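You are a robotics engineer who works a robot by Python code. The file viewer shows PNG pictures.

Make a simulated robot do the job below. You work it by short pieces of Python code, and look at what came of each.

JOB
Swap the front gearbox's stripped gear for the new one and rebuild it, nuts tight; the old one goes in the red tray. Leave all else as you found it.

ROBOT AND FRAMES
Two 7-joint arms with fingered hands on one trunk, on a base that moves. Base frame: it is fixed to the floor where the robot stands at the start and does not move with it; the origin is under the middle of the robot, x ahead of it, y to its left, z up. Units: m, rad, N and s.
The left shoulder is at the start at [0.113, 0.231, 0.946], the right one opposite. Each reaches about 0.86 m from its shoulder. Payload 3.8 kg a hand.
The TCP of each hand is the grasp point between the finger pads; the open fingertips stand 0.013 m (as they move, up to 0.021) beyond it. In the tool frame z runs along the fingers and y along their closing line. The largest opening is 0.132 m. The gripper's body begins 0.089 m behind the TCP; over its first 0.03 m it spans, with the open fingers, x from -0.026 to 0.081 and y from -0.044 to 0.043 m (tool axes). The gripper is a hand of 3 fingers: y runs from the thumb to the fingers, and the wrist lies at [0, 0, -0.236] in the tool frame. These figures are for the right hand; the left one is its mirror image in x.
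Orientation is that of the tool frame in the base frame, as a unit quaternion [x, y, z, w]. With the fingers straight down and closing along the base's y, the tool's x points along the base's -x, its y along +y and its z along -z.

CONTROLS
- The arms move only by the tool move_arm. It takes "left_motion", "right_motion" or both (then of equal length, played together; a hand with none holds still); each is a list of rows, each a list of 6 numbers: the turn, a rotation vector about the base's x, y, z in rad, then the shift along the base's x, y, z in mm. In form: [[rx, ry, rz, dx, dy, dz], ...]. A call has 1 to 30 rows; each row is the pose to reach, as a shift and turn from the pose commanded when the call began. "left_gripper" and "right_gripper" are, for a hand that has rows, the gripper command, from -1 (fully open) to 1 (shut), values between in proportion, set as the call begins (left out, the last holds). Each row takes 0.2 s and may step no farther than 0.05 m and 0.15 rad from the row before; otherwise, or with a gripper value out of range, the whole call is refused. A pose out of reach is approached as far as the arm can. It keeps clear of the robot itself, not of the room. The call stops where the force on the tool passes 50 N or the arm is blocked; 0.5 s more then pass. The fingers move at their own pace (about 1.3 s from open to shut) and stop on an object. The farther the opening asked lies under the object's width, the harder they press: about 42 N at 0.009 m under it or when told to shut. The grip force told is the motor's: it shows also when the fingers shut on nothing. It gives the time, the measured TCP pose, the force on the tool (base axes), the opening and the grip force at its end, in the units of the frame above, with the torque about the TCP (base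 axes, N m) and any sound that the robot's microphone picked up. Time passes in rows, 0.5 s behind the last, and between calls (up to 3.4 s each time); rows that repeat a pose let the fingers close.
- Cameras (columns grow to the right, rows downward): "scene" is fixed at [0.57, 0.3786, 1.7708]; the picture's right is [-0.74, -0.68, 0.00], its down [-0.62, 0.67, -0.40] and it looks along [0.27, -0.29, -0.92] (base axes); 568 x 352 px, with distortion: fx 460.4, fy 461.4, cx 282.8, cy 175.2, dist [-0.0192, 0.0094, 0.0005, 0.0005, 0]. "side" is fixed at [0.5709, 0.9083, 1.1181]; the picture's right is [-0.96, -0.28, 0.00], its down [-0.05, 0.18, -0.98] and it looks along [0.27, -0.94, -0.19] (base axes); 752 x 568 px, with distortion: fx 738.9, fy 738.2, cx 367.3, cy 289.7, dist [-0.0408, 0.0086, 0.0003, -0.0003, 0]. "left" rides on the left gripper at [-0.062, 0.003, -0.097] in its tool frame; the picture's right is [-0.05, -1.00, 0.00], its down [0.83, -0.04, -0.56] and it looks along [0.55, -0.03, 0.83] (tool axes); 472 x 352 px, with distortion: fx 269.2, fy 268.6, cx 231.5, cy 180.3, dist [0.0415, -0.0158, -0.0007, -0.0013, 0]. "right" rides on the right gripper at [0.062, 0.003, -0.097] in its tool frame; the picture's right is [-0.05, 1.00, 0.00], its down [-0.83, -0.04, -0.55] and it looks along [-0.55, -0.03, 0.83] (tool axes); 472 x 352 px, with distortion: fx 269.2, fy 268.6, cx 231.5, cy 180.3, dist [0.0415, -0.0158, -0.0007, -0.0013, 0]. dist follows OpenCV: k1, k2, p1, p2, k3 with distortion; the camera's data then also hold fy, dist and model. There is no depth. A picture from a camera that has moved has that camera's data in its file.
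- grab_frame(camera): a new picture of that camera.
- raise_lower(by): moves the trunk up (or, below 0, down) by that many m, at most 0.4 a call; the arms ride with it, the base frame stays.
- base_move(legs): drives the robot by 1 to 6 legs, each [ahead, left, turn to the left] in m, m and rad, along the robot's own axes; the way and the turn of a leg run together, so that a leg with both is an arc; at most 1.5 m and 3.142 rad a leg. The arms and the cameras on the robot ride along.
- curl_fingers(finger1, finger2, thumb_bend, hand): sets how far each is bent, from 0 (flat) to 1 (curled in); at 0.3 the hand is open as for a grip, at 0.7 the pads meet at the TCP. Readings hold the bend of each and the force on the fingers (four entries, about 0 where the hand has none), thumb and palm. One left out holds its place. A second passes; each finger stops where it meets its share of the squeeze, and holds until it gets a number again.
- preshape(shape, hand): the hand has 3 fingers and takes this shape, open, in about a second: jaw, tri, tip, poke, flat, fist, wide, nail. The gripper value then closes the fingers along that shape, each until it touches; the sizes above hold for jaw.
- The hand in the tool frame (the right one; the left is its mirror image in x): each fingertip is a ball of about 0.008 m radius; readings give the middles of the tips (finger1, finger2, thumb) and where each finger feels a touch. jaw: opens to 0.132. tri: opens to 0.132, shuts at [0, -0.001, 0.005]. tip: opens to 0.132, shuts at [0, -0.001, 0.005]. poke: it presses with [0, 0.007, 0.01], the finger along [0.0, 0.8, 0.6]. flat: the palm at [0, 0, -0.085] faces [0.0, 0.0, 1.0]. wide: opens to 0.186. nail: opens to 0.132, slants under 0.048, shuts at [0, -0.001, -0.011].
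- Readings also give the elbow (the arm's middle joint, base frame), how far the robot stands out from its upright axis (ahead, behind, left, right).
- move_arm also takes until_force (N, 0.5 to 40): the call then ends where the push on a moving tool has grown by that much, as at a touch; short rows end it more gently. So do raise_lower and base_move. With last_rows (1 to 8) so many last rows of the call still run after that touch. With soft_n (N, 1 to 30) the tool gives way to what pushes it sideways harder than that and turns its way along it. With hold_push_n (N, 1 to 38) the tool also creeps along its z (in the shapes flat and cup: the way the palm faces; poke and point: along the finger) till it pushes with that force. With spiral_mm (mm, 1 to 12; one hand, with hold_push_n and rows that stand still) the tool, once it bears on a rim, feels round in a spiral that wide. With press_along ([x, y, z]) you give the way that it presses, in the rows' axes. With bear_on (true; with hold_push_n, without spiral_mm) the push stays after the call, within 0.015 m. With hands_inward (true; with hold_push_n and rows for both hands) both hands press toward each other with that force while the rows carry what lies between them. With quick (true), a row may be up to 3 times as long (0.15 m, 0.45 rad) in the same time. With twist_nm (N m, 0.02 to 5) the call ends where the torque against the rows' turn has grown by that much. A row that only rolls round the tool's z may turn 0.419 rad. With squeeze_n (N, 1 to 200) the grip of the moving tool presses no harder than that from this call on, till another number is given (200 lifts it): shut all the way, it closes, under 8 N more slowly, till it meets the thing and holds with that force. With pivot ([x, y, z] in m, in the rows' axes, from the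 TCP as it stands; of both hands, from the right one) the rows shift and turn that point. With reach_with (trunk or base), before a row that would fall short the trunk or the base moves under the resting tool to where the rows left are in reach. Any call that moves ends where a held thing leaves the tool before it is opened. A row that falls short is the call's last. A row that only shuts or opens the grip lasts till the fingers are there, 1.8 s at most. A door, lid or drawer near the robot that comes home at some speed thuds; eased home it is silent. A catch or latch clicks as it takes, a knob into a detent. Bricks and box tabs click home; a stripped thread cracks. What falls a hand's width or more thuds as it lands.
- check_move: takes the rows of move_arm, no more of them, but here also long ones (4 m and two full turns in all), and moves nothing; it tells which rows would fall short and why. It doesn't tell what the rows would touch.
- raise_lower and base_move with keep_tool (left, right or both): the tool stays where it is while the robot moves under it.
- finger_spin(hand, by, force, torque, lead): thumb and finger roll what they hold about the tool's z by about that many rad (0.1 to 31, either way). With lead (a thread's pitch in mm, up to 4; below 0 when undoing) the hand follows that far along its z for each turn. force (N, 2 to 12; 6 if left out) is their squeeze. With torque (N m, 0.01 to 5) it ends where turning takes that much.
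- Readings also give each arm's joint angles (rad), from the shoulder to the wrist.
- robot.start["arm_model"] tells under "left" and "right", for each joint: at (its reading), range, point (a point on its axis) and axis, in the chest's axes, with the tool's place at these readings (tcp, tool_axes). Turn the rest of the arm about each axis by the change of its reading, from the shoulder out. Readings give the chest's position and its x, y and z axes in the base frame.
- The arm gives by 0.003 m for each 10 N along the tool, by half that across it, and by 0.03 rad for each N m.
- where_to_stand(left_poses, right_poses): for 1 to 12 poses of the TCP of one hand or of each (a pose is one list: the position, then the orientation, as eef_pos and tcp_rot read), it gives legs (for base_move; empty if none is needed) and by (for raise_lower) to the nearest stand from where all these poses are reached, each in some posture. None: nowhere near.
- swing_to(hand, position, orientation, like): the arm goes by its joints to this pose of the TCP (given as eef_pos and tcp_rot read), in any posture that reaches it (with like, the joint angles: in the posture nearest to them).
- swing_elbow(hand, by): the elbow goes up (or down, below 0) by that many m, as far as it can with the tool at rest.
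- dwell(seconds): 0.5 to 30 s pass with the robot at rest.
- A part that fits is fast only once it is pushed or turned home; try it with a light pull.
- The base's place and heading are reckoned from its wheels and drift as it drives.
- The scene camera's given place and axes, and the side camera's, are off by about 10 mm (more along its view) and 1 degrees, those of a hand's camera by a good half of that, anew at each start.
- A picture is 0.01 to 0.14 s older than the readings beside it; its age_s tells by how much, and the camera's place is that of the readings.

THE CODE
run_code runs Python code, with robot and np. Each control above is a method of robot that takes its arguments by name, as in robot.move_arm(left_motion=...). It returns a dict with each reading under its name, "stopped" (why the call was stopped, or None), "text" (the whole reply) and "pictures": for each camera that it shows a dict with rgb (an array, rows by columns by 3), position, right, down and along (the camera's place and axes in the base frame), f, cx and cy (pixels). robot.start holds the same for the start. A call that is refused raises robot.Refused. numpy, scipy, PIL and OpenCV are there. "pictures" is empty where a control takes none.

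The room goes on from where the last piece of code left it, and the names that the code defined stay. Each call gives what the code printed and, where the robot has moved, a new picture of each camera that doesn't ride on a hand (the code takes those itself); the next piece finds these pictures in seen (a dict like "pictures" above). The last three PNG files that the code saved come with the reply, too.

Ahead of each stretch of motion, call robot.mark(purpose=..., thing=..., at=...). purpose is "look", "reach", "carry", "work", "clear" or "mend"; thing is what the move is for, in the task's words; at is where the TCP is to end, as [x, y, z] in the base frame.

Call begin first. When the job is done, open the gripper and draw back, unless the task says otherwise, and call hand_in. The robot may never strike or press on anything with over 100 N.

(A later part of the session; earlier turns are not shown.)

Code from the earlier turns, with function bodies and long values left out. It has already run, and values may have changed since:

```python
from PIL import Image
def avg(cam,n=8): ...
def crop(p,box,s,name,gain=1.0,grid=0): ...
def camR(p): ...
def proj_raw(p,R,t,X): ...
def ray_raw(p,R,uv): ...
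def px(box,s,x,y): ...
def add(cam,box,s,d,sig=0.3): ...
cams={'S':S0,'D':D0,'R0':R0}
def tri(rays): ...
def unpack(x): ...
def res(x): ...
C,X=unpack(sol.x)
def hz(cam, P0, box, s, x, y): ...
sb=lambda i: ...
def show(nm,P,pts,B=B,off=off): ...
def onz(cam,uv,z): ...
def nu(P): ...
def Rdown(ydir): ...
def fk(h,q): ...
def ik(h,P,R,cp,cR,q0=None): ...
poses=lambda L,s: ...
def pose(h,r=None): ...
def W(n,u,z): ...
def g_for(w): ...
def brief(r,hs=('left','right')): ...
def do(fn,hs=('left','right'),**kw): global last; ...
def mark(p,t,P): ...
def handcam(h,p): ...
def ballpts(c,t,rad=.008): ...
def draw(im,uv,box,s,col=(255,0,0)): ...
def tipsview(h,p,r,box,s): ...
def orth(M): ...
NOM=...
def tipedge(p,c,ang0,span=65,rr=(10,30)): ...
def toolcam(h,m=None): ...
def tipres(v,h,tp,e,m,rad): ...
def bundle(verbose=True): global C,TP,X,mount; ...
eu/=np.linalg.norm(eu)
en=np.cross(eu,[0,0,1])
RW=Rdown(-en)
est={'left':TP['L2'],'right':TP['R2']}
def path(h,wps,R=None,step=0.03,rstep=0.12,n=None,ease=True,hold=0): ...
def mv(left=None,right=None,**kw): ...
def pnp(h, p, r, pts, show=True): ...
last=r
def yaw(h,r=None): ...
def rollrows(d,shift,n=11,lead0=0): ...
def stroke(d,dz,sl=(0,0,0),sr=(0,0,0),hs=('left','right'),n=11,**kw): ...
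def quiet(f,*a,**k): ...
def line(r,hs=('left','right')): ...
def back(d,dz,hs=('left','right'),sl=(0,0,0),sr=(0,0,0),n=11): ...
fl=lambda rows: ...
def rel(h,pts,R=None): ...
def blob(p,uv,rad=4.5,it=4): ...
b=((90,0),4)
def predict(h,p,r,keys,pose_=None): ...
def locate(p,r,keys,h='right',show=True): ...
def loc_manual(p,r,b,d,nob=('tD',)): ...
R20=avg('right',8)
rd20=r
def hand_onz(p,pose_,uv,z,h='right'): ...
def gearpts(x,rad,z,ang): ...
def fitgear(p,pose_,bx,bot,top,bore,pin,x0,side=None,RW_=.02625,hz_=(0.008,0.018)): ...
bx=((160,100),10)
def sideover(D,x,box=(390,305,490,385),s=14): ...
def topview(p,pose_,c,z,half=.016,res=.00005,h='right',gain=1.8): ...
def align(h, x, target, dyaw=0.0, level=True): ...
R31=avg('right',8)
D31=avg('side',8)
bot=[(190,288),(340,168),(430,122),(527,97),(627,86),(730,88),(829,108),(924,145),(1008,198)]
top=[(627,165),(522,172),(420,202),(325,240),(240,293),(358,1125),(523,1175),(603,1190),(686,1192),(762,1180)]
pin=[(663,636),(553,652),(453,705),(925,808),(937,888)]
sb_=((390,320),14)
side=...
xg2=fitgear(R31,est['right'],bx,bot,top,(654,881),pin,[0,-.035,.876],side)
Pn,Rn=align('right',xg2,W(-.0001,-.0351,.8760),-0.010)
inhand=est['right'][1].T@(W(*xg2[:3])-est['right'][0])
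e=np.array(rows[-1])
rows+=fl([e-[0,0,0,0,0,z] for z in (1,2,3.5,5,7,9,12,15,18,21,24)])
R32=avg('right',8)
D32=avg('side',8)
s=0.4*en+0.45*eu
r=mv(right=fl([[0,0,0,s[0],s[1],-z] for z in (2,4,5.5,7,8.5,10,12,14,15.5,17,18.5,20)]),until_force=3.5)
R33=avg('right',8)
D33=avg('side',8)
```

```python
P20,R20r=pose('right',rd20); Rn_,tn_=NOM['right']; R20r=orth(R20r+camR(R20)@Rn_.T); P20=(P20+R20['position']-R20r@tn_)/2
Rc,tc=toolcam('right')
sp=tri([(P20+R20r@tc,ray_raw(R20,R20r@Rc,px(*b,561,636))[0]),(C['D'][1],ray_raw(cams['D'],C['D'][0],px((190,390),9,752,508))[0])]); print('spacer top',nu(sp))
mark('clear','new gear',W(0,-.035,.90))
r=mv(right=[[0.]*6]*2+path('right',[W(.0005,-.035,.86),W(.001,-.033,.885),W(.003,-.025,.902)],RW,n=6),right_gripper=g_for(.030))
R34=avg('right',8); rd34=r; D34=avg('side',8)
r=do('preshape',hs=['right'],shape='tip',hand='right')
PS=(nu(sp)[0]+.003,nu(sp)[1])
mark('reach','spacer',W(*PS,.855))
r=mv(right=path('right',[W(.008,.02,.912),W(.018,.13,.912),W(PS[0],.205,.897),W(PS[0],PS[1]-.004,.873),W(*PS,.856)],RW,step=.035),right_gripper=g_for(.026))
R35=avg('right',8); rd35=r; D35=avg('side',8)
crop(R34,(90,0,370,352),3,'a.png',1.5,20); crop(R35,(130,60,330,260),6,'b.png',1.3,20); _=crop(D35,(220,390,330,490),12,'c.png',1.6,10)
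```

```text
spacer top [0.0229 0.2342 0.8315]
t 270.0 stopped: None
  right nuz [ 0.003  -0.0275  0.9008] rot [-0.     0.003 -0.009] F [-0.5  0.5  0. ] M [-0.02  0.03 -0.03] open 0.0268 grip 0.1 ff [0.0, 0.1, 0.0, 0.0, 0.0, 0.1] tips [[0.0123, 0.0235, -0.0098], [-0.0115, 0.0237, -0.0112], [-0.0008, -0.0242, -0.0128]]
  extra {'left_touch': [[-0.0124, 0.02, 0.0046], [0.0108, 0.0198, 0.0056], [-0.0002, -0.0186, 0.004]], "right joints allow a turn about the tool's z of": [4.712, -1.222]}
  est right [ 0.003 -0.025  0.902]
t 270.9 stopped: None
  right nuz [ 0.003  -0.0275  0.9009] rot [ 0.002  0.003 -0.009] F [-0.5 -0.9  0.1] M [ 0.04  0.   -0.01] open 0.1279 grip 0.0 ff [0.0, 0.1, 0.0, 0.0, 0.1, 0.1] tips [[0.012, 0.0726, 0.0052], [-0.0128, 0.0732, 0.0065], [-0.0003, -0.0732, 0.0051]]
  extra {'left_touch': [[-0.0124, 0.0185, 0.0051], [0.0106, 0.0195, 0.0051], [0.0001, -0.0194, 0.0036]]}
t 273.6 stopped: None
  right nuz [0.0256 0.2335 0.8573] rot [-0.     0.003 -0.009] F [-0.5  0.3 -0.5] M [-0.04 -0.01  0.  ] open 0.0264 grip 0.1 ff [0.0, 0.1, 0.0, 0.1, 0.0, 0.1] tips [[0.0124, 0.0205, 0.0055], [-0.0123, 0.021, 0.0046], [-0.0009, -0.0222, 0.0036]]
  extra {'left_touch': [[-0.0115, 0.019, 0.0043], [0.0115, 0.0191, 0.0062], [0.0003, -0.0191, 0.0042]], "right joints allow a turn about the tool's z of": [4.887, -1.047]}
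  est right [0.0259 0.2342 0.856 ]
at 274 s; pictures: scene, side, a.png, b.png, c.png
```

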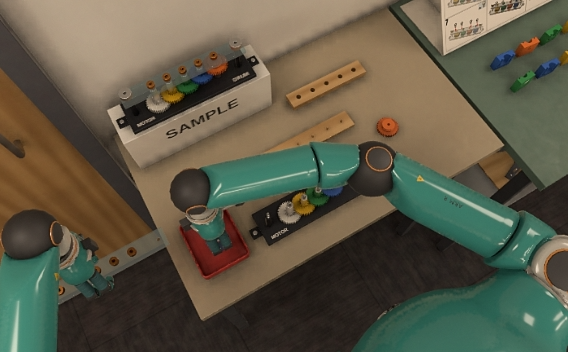

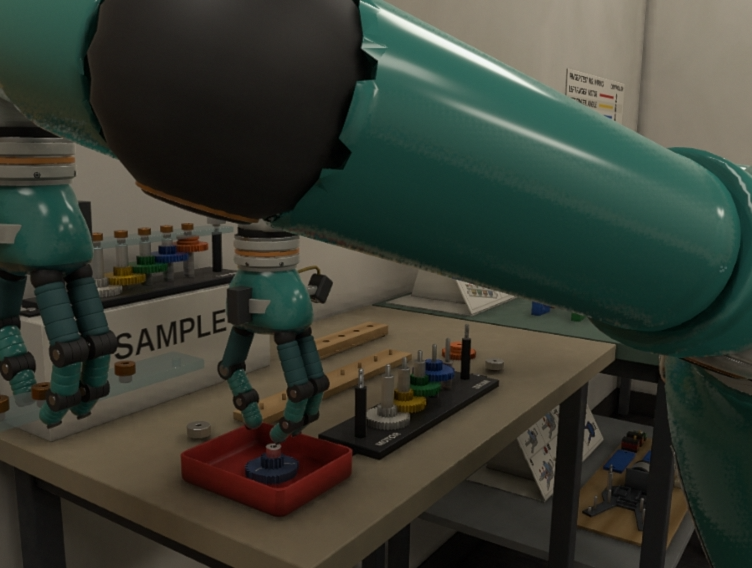

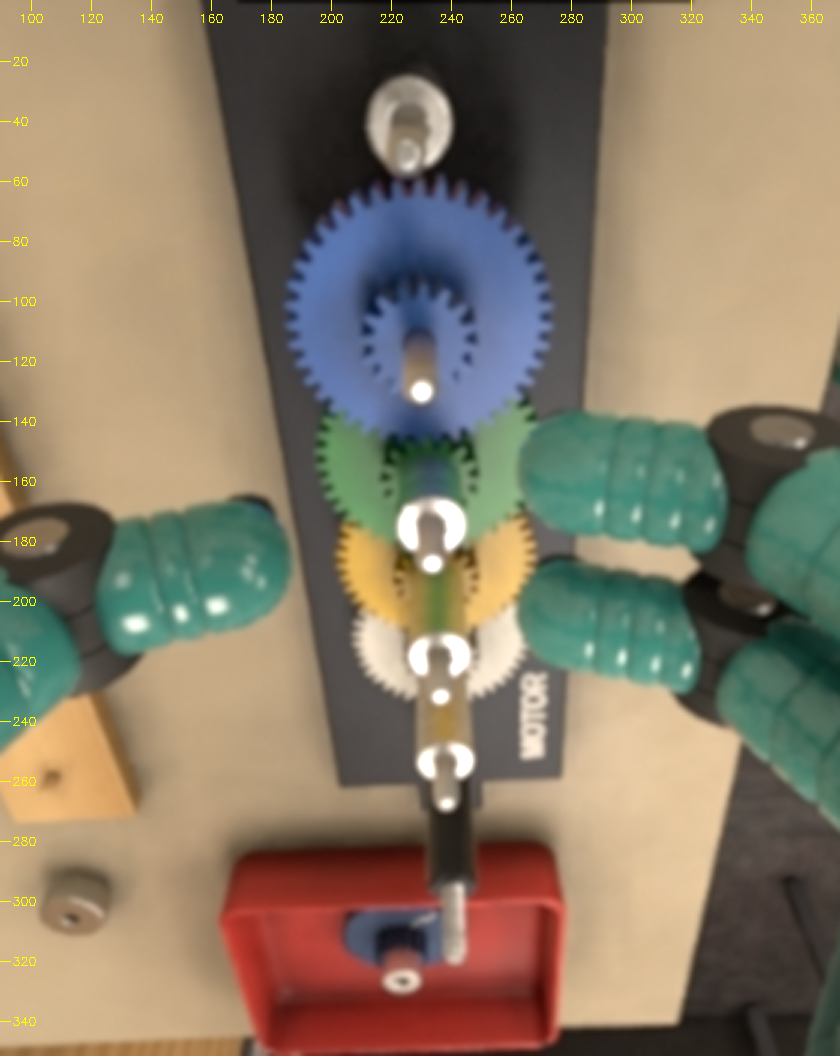

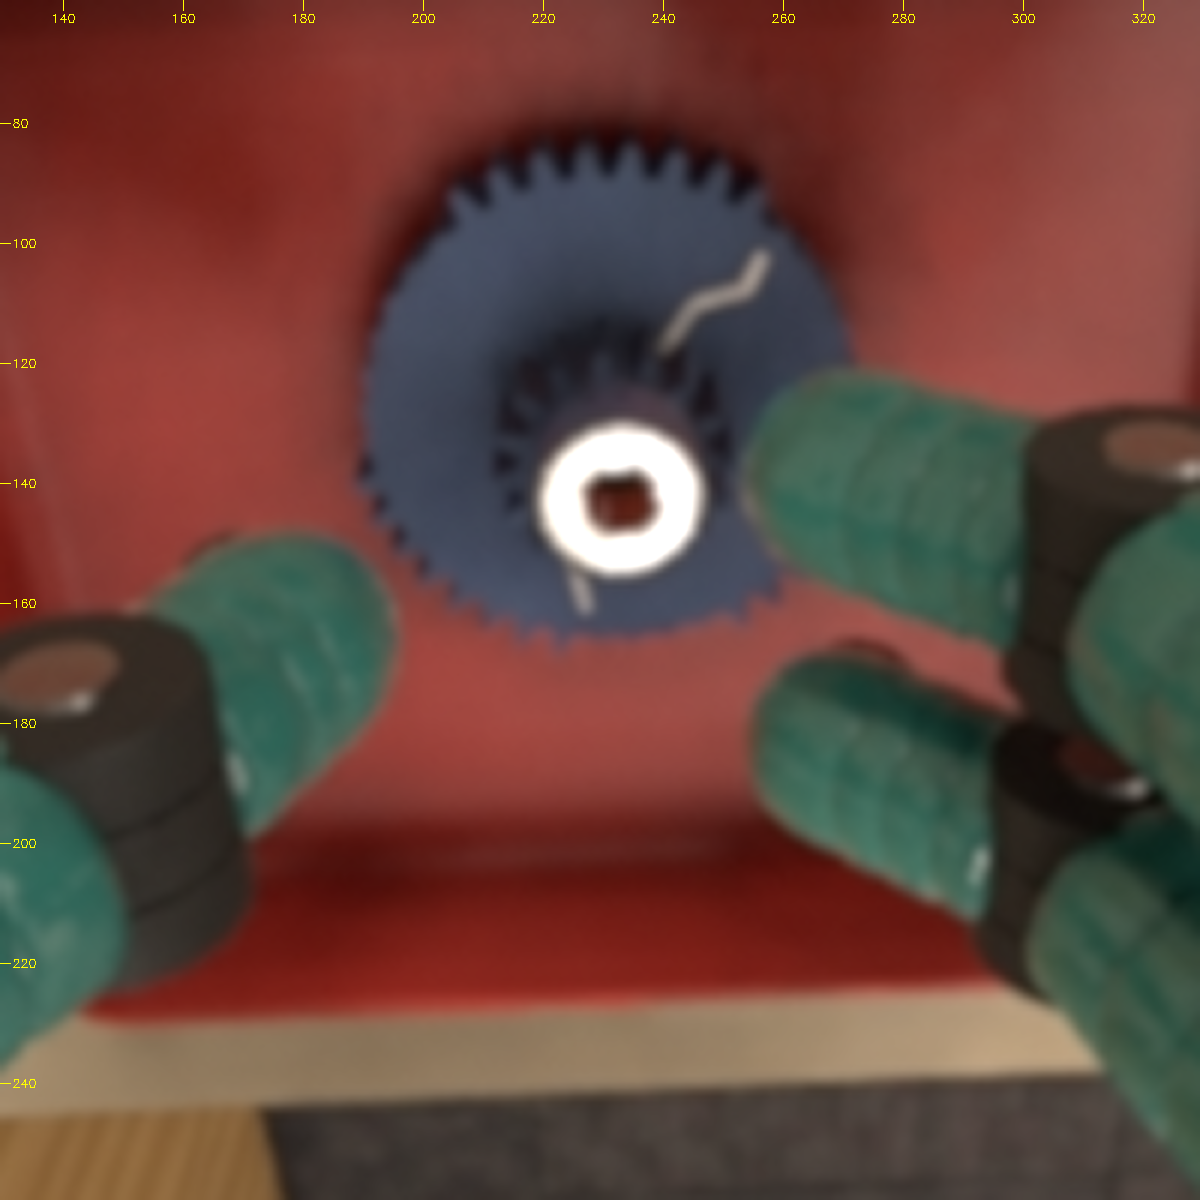

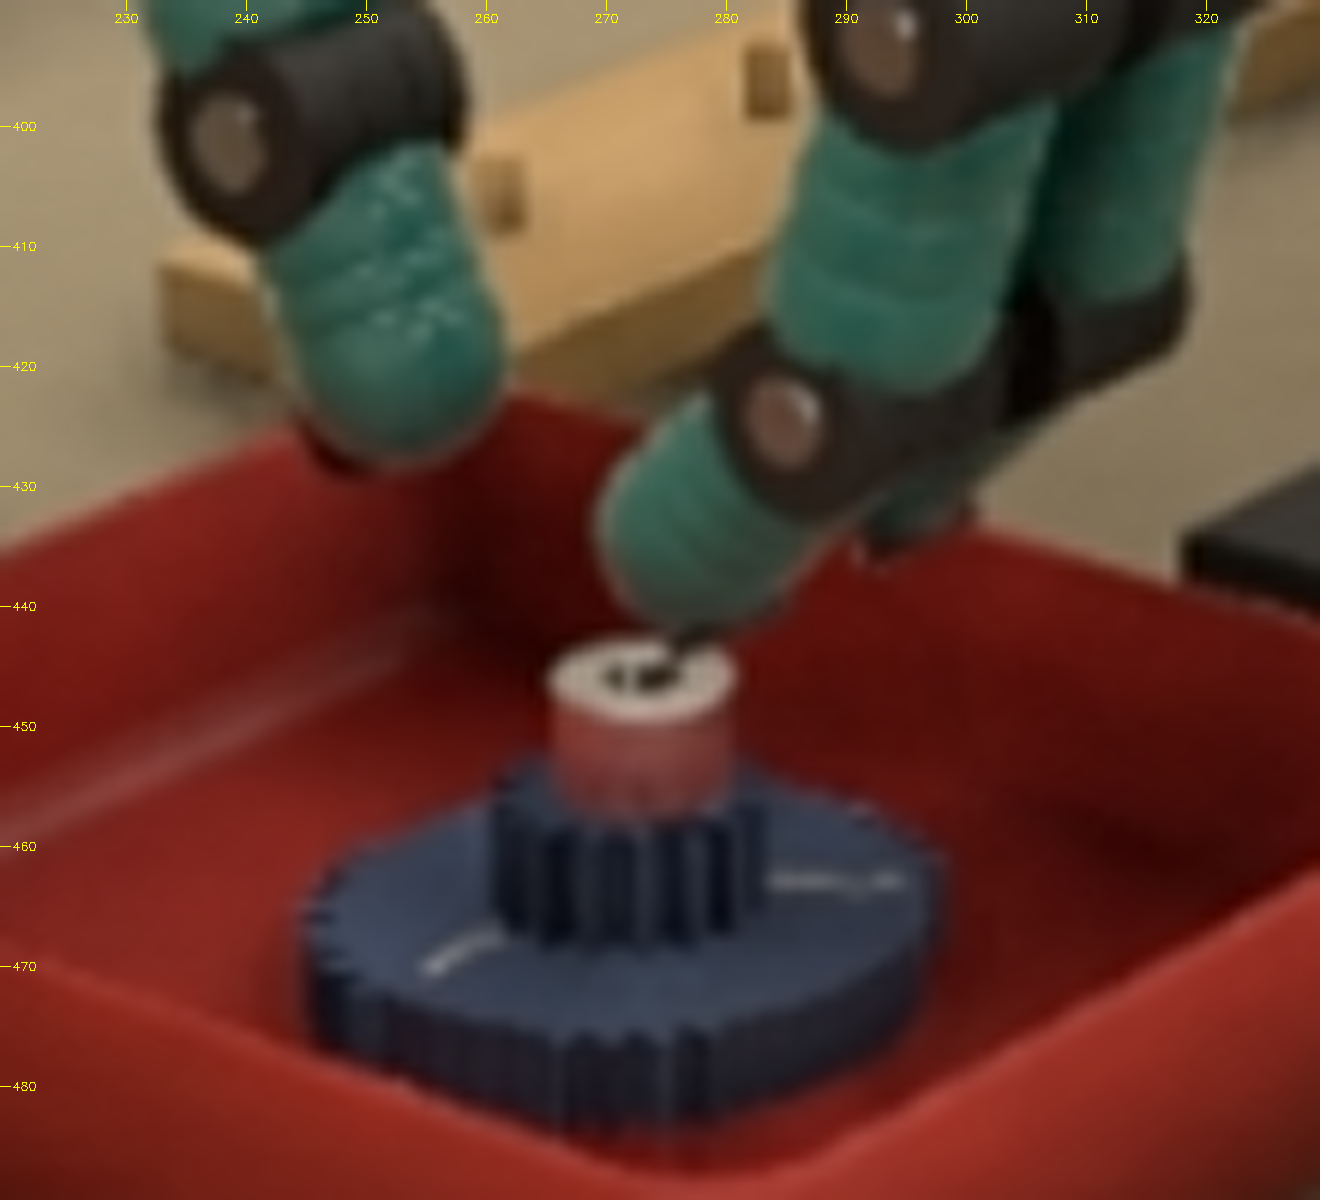

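```python
est['right']=pnp('right',R35,rd35,[(sp,px((130,60),6,620,500))])
Pn=W(*PS,.8315+.0026)
mark('reach','spacer',Pn)
r=mv(right=path('right',[Pn],RW,n=4),right_gripper=g_for(.020))
R36=avg('right',8); rd36=r; D36=avg('side',8)
crop(R36,(130,60,330,260),6,'b.png',1.3,20); _=crop(D36,(220,400,330,500),12,'c.png',1.6,10)
```

```text
right pnp [0.0263 0.2341 0.8579] [-0.0005  0.0029 -0.0092] res px [-0.  0.]
t 274.8 stopped: None
  right nuz [0.0245 0.233  0.8314] rot [-0.     0.003  0.001] F [-0.   0.4 -0.2] M [0.01 0.01 0.  ] open 0.0195 grip 0.1 ff [0.1, 0.1, 0.0, 0.1, 0.0, 0.0] tips [[0.0122, 0.0198, 0.0052], [-0.0117, 0.0182, 0.0051], [-0.0003, -0.0178, 0.0042]]
  extra {'left_touch': [[-0.0117, 0.0187, 0.0044], [0.0109, 0.019, 0.0066], [0.0001, -0.0194, 0.0039]], "right joints allow a turn about the tool's z of": [4.712, -1.047]}
  est right [0.0259 0.2342 0.8341]
at 275 s; pictures: scene, side, b.png, c.png
```

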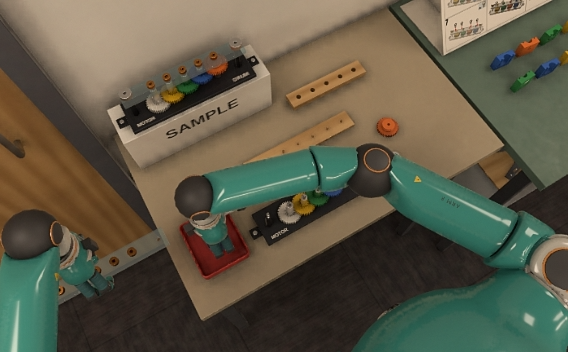

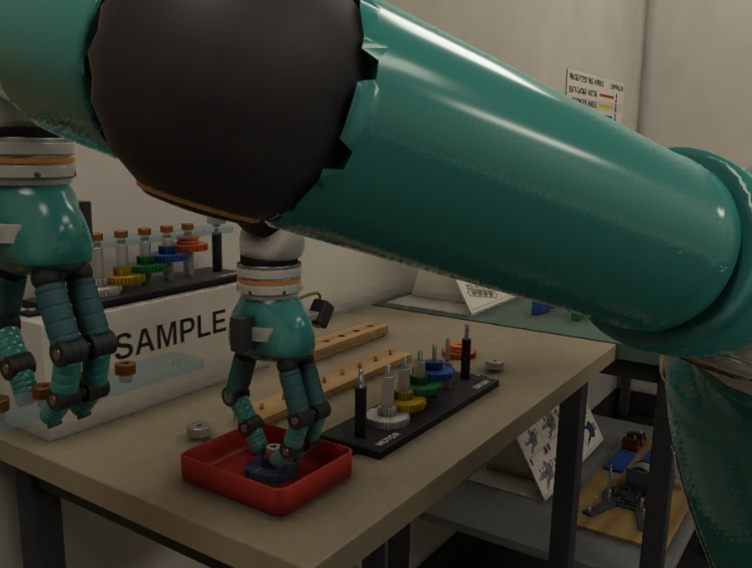

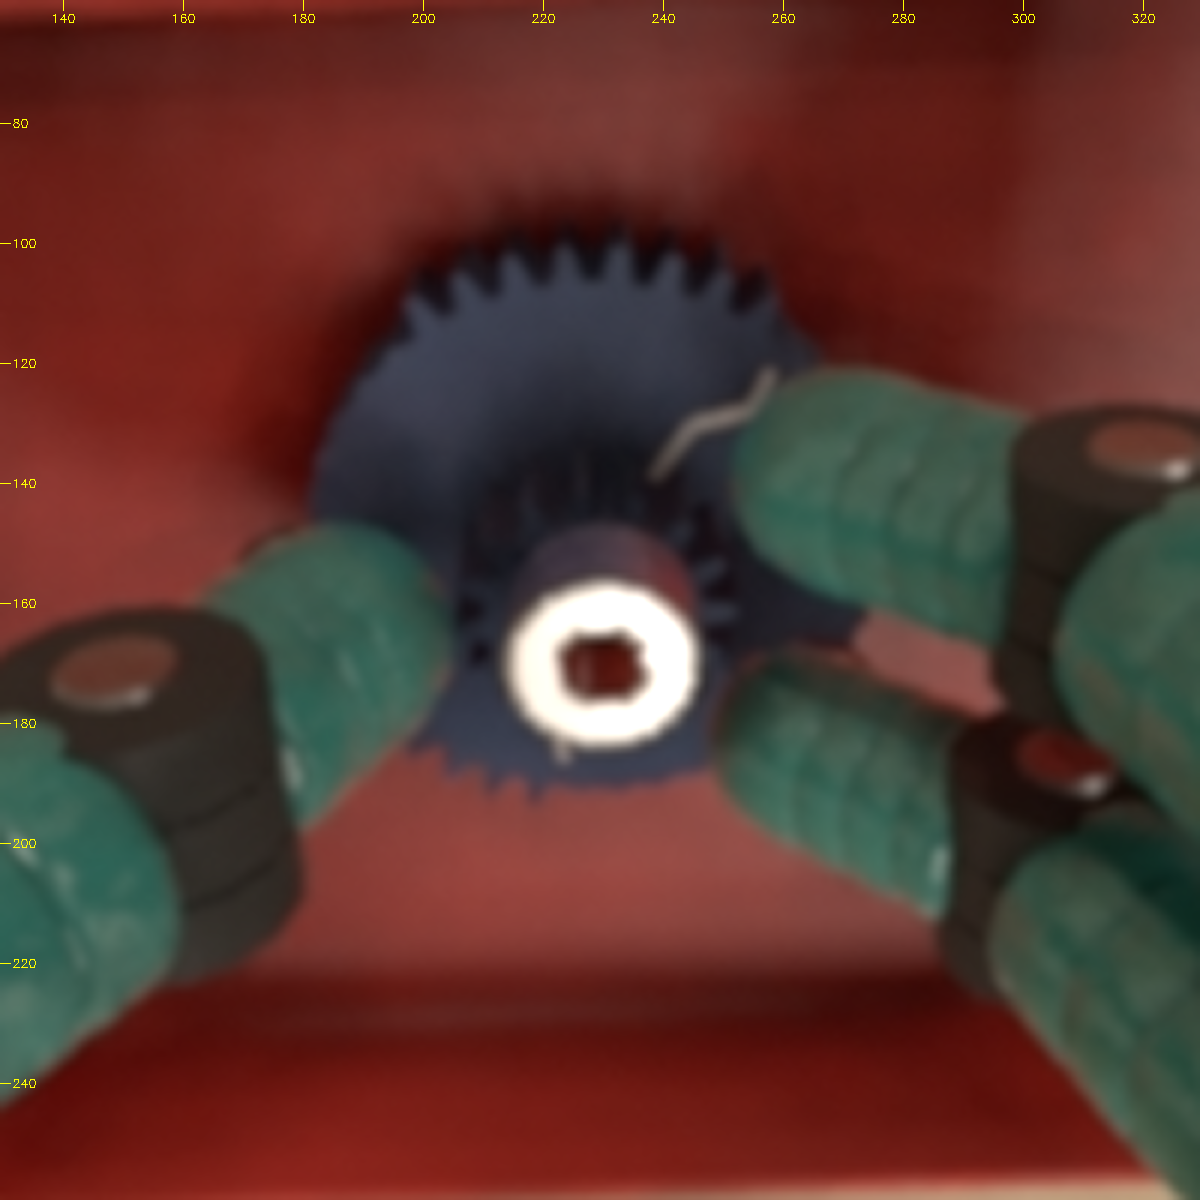

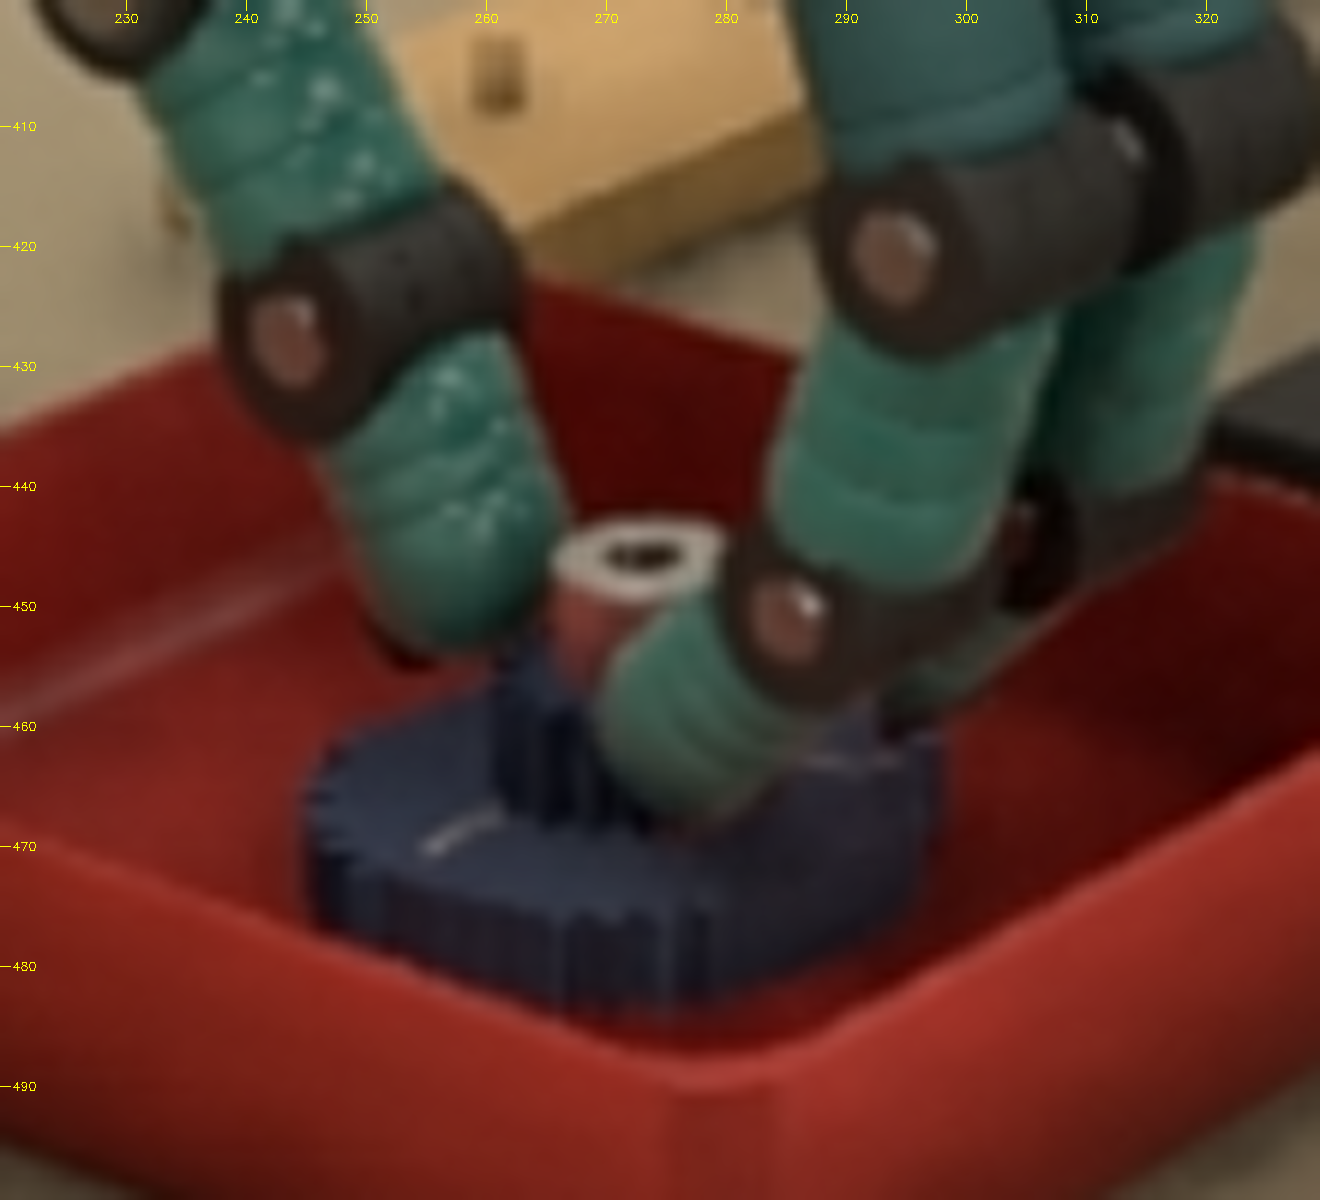

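```python
import inspect
print(est)
print({k:np.round(nu(v),4) for k,v in X.items()})
```

```text
{'left': (array([0.9335, 0.4901, 0.94  ]), array([[-0.3126, -0.9499,  0.    ],
       [-0.9499,  0.3126,  0.    ],
       [ 0.    , -0.    , -1.    ]])), 'right': (array([0.8526, 0.2895, 0.8341]), array([[-0.3126, -0.9499,  0.    ],
       [-0.9499,  0.3126, -0.    ],
       [-0.    ,  0.    , -1.    ]]))}
{'b1': array([-0.    ,  0.07  ,  0.8811]), 'b2': array([-0.    ,  0.035 ,  0.8811]), 'b3': array([0.    , 0.    , 0.8811]), 'b4': array([-0.0001, -0.035 ,  0.8811]), 'b5': array([-0.0001, -0.0701,  0.8811]), 'cBM': array([0.0385, 0.1443, 0.8095]), 'cFD': array([-0.0391, -0.1447,  0.8096]), 'cFM': array([-0.0401,  0.1446,  0.8095]), 'g': array([-0.0096, -0.3125,  0.8191]), 'h1': array([ 0.2455, -0.0979,  0.8187]), 'h2': array([ 0.2456, -0.1379,  0.8187]), 'h3': array([ 0.2456, -0.1779,  0.8187]), 'h4': array([ 0.2455, -0.2181,  0.8186]), 'h5': array([ 0.2455, -0.2582,  0.8187]), 'nD': array([-0.0001, -0.1222,  0.8871]), 'nM': array([-0.0001,  0.1219,  0.8873]), 'p1': array([0.1358, 0.1274, 0.8151]), 'p2': array([0.1363, 0.0875, 0.8152]), 'p3': array([0.1364, 0.0472, 0.8152]), 'p4': array([0.1367, 0.0074, 0.8152]), 'p5': array([ 0.1367, -0.0326,  0.8152]), 'p6': array([ 0.1367, -0.0723,  0.8151]), 'p7': array([ 0.1372, -0.1124,  0.8152]), 'p8': array([ 0.1375, -0.1521,  0.8153]), 'sD': array([-0.0002, -0.1574,  0.8066]), 'sM': array([-0.0001,  0.1565,  0.8066]), 'sb1': array([0.314 , 0.2099, 1.0108]), 'sb3': array([0.3142, 0.1399, 1.0108]), 'sb5': array([0.3145, 0.0699, 1.0107]), 'snD': array([0.3148, 0.018 , 1.0164]), 'snM': array([0.3149, 0.2618, 1.0164]), 'ssM': array([0.3139, 0.2972, 0.9368]), 'tc': array([-0.104 , -0.4584,  0.8012]), 't1': array([0.    , 0.07  , 0.8774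]), 't2': array([-0.    ,  0.035 ,  0.8774]), 't3': array([0.    , 0.    , 0.8774]), 't4': array([ 0.    , -0.035 ,  0.8774]), 't5': array([-0.    , -0.07  ,  0.8774]), 'tD': array([ 0.    , -0.122 ,  0.8852]), 'tM': array([-0.    ,  0.122 ,  0.8852]), 'nutDp': array([-0.0033, -0.2099,  0.8148]), 'orp': array([ 0.0715, -0.2444,  0.819 ])}
at 275 s; pictures: none, as the robot has not moved
```

```python
R37=avg('right'); D37=avg('side'); S37=avg('scene')
crop(R37,(90,0,370,352),3,'a.png')
crop(D37,(0,0,752,568),1.6,'b.png')
crop(S37,(0,0,568,352),2,'c.png')
print(last.keys())
print({k:v for k,v in last.items() if k.startswith('right')})
print(nu(sp))
```

```text
dict_keys(['stopped', 'text', 'time', 'left_eef_pos', 'left_tcp_rot', 'left_wrist_force', 'left_moment', 'left_opening', 'left_gripper_force', 'left_shape', 'left_bend', 'left_finger forces', 'left_fingertips', 'left_touch', 'left_joint angles', 'left_elbow', 'right_eef_pos', 'right_tcp_rot', 'right_wrist_force', 'right_moment', 'right_opening', 'right_gripper_force', 'right_shape', 'right_bend', 'right_finger forces', 'right_fingertips', 'right_joint angles', 'right_elbow', "right joints allow a turn about the tool's z of", 'trunk travel left (down, up)', 'robot x, y, heading', 'stands out', 'chest position', 'chest axes', 'pictures'])
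{'right_eef_pos': [0.8509, 0.2888, 0.8314], 'right_tcp_rot': [-0.587, 0.81, 0.001, -0.001], 'right_wrist_force': [0.1, 0.4, -0.2], 'right_moment': [0.01, 0.01, 0.0], 'right_opening': 0.0195, 'right_gripper_force': 0.1, 'right_shape': 'tip', 'right_bend': [0.63, 0.64, 0.65], 'right_finger forces': [0.1, 0.1, 0.0, 0.1, 0.0, 0.0], 'right_fingertips': [[0.0122, 0.0198, 0.0052], [-0.0117, 0.0182, 0.0051], [-0.0003, -0.0178, 0.0042]], 'right_joint angles': [2.231, 0.058, -1.271, 0.908, 1.59, -1.614, -1.808], 'right_elbow': [0.6697, 0.0516, 1.055], "right joints allow a turn about the tool's z of": [4.712, -1.047]}
[0.0229 0.2342 0.8315]
at 275 s; pictures: a.png, b.png, c.png
```

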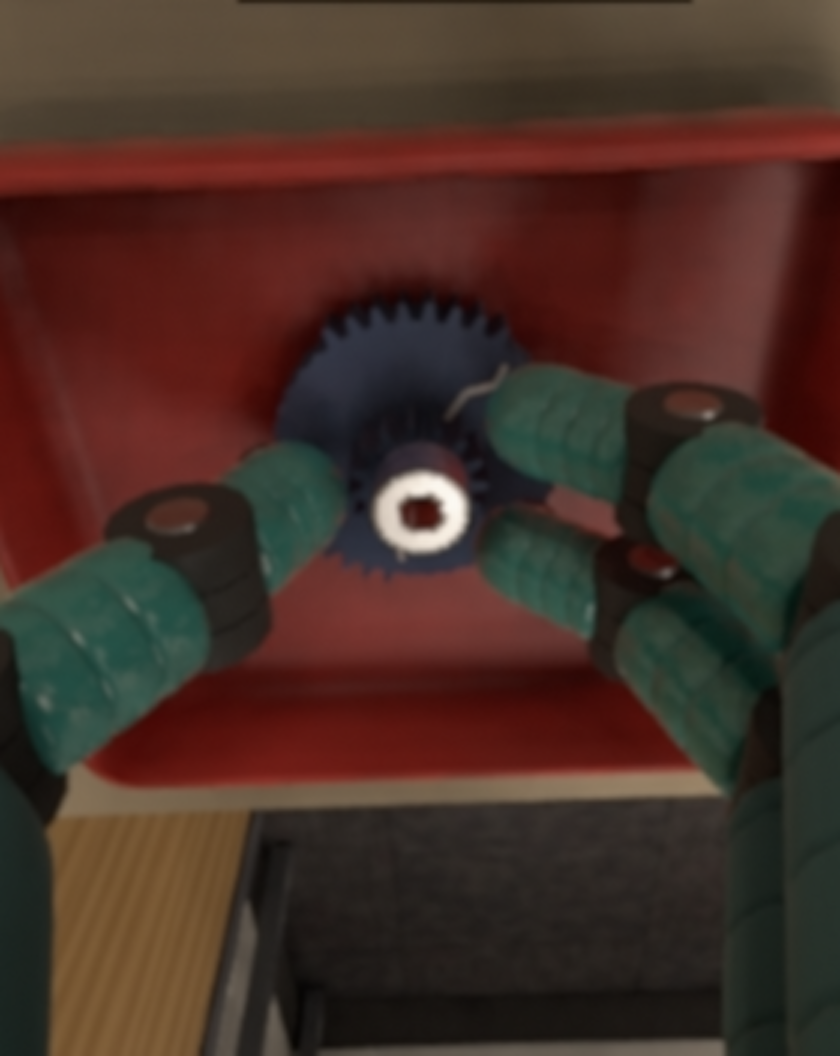

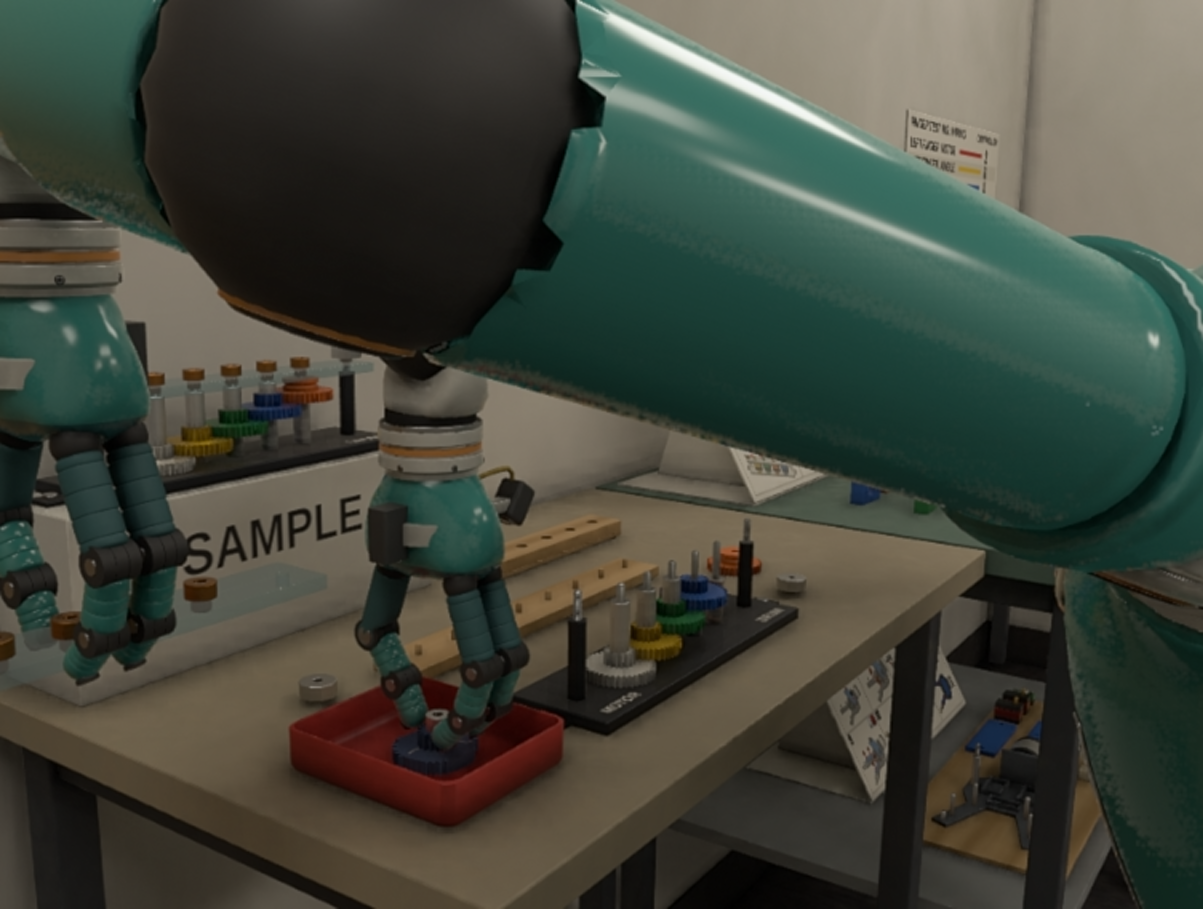

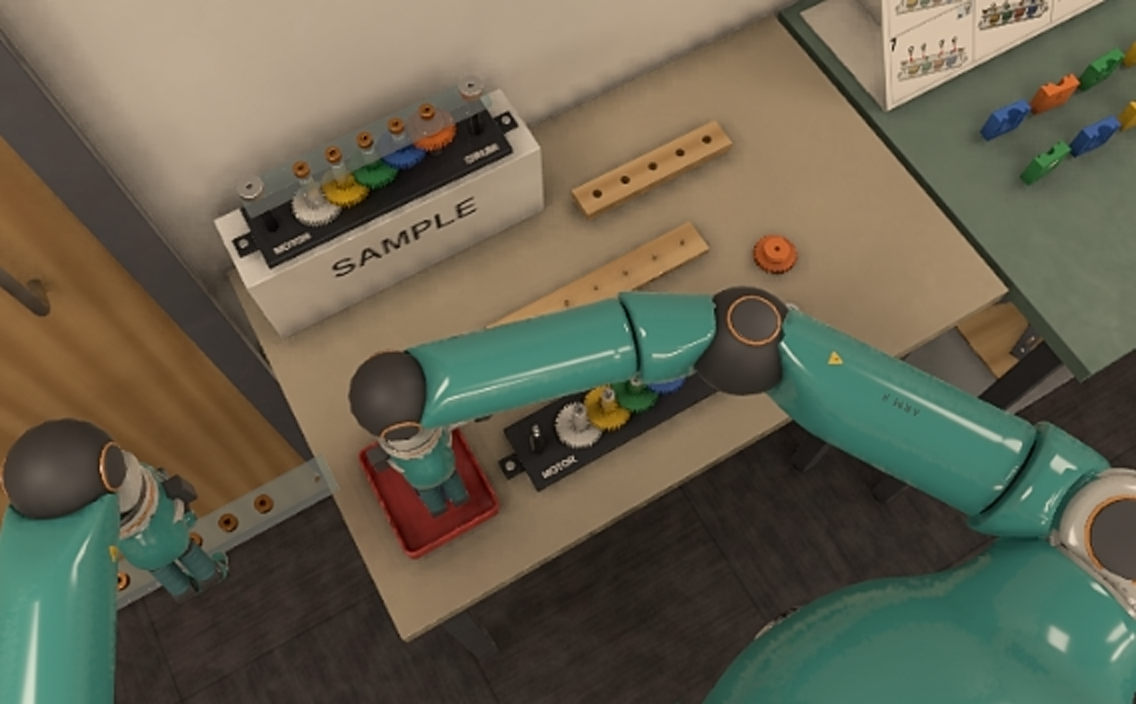

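```python
P,R=pose('right'); tgt=P+en*0.0012+np.array([0,0,0.0023])
mark('reach','spacer',tgt)
d=1000*(tgt-P)
rows=fl([np.r_[0,0,0,d]]*6)
r=mv(right=rows,right_gripper=1.0,squeeze_n=6)
R38=avg('right'); D38=avg('side'); rd38=last
crop(R38,(90,0,370,352),3,'a.png')
crop(D38,(220,380,360,520),7,'b.png',gain=1.4)
print({k:v for k,v in last.items() if k.startswith('right')})
```

```text
t 276.4 stopped: None
  right nuz [0.0259 0.2329 0.8328] rot [0.001 0.004 0.001] F [1.  0.8 1.8] M [-0.02 -0.03 -0.01] open 0.0027 grip 6.4 ff [1.4, 3.3, 0.0, 0.0, 4.3, 0.0] tips [[0.0119, 0.0066, 0.0035], [-0.0121, 0.0095, 0.005], [0.0005, -0.0084, 0.0033]]
  extra {'left_mean force': [-0.12, -0.07, -1.65], 'left_touch': [[-0.0124, 0.0187, 0.005], [0.0109, 0.0187, 0.0055], [-0.0004, -0.0181, 0.0039]], 'right_mean force': [-0.25, 0.04, 0.96], 'right_touch': [[0.0071, 0.0068, 0.0058], [-0.0067, 0.008, 0.0097], [-0.0009, -0.0062, 0.0101]], "right joints allow a turn about the tool's z of": [4.712, -1.047]}
  est from reading
  est right [0.0259 0.2329 0.8328]
{'right_eef_pos': [0.8522, 0.2883, 0.8328], 'right_tcp_rot': [-0.587, 0.81, 0.002, -0.001], 'right_wrist_force': [1.2, 0.4, 1.8], 'right_mean force': [-0.25, 0.04, 0.96], 'right_moment': [-0.03, -0.02, -0.01], 'right_opening': 0.0027, 'right_gripper_force': 6.4, 'right_shape': 'tip', 'right_bend': [0.71, 0.69, 0.7], 'right_finger forces': [1.4, 3.3, 0.0, 0.0, 4.3, 0.0], 'right_fingertips': [[0.0119, 0.0066, 0.0035], [-0.0121, 0.0095, 0.005], [0.0005, -0.0084, 0.0033]], 'right_touch': [[0.0071, 0.0068, 0.0058], [-0.0067, 0.008, 0.0097], [-0.0009, -0.0062, 0.0101]], 'right_joint angles': [2.234, 0.059, -1.265, 0.904, 1.592, -1.62, -1.812], 'right_elbow': [0.6702, 0.052, 1.0551], "right joints allow a turn about the tool's z of": [4.712, -1.047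]}
at 276 s; pictures: scene, side, a.png, b.png
```

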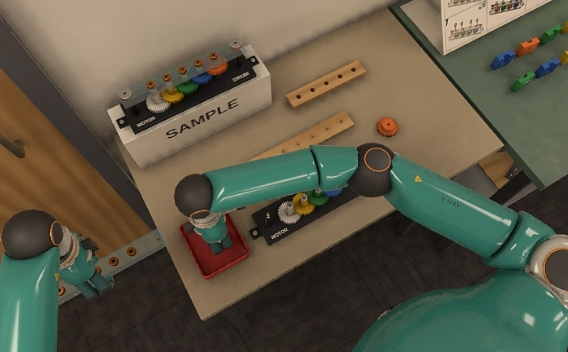

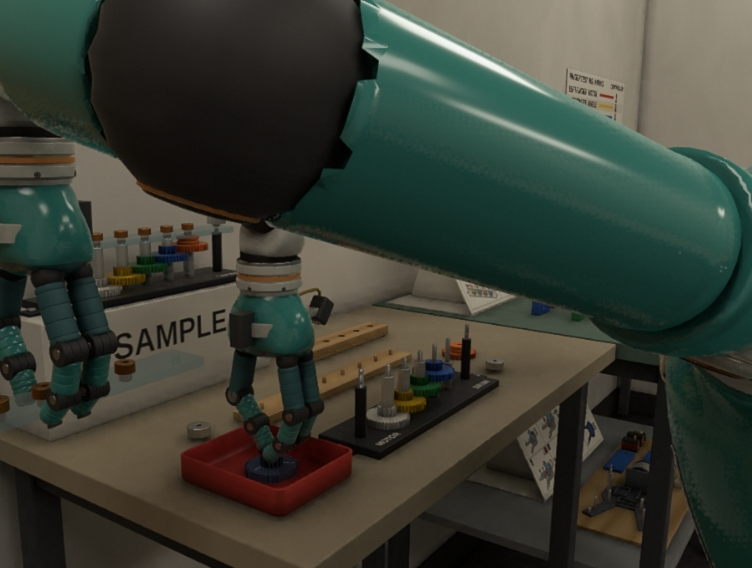

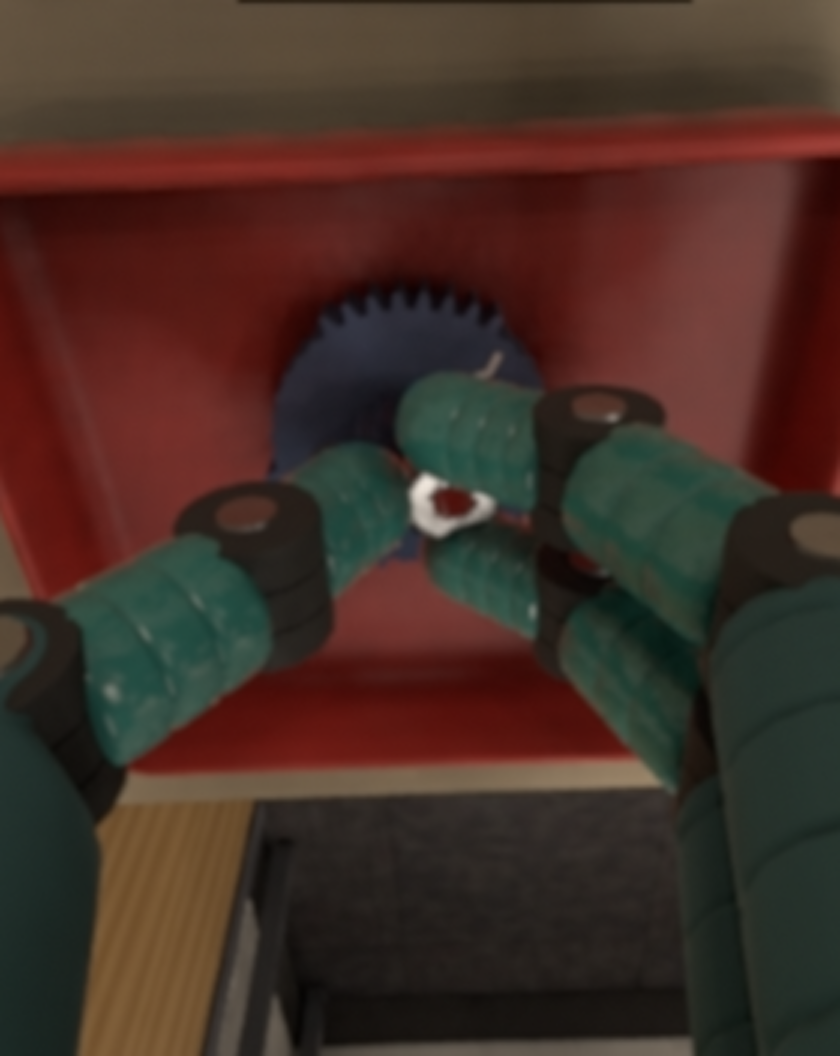

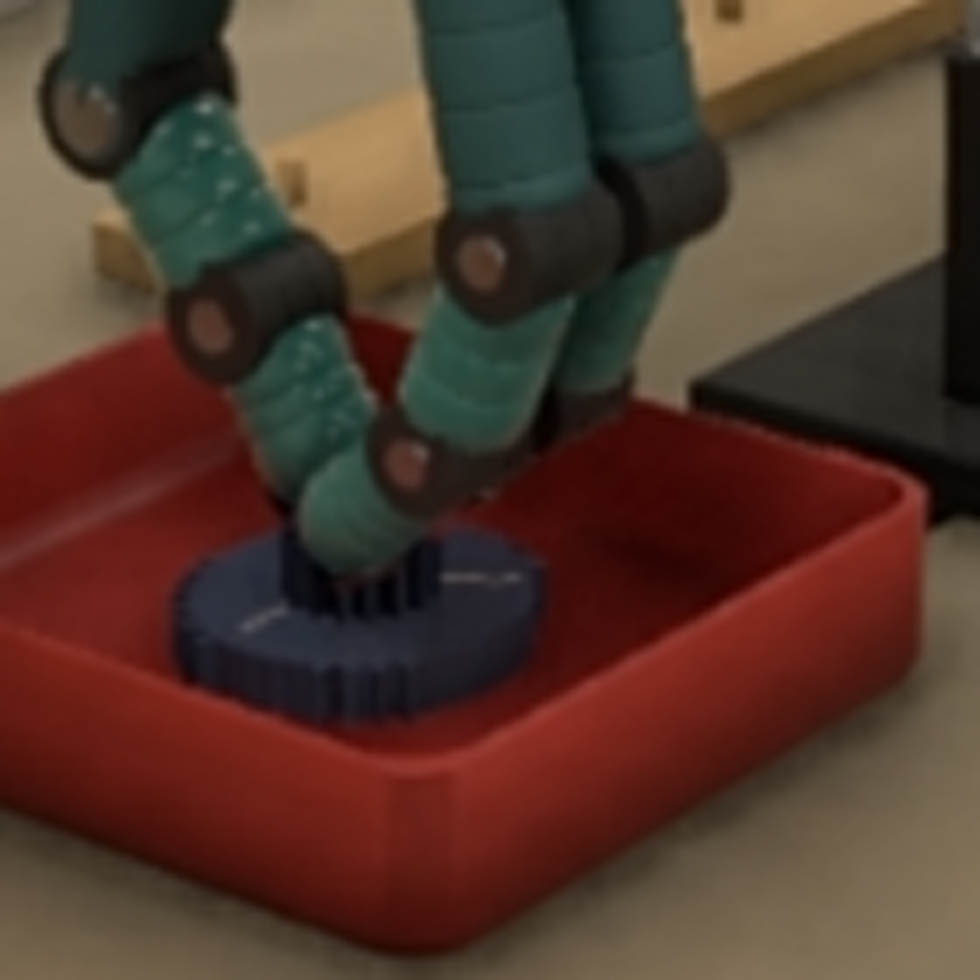

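```python
a=crop(R37,(200,135,280,205),10,None,gain=1.3); b_=crop(R38,(200,135,280,205),10,None,gain=1.3)
Image.fromarray(np.hstack([a,b_])).save('a.png')
Rc,tc=toolcam('right')
def tool_onz(p,uv,z,h='right'):
    Rc,tc=toolcam(h); d=ray_raw(p,Rc,uv)[0]; return tc+d*(z-tc[2])/d[2]
for z in (0,0.001,0.002):
    print(z,tool_onz(R38,(240.5,167),z), tool_onz(R37,(230,170.3),z))
print(rd36['right_fingertips'])
```

```text
0 [ 0.0011  0.0066 -0.    ] [-0.0003  0.0019  0.    ]
0.001 [0.0005 0.0066 0.001 ] [-0.001   0.0019  0.001 ]
0.002 [-0.0001  0.0066  0.002 ] [-0.0016  0.0019  0.002 ]
[[0.0122, 0.0198, 0.0052], [-0.0117, 0.0182, 0.0051], [-0.0003, -0.0178, 0.0042]]
at 276 s; pictures: a.png
```

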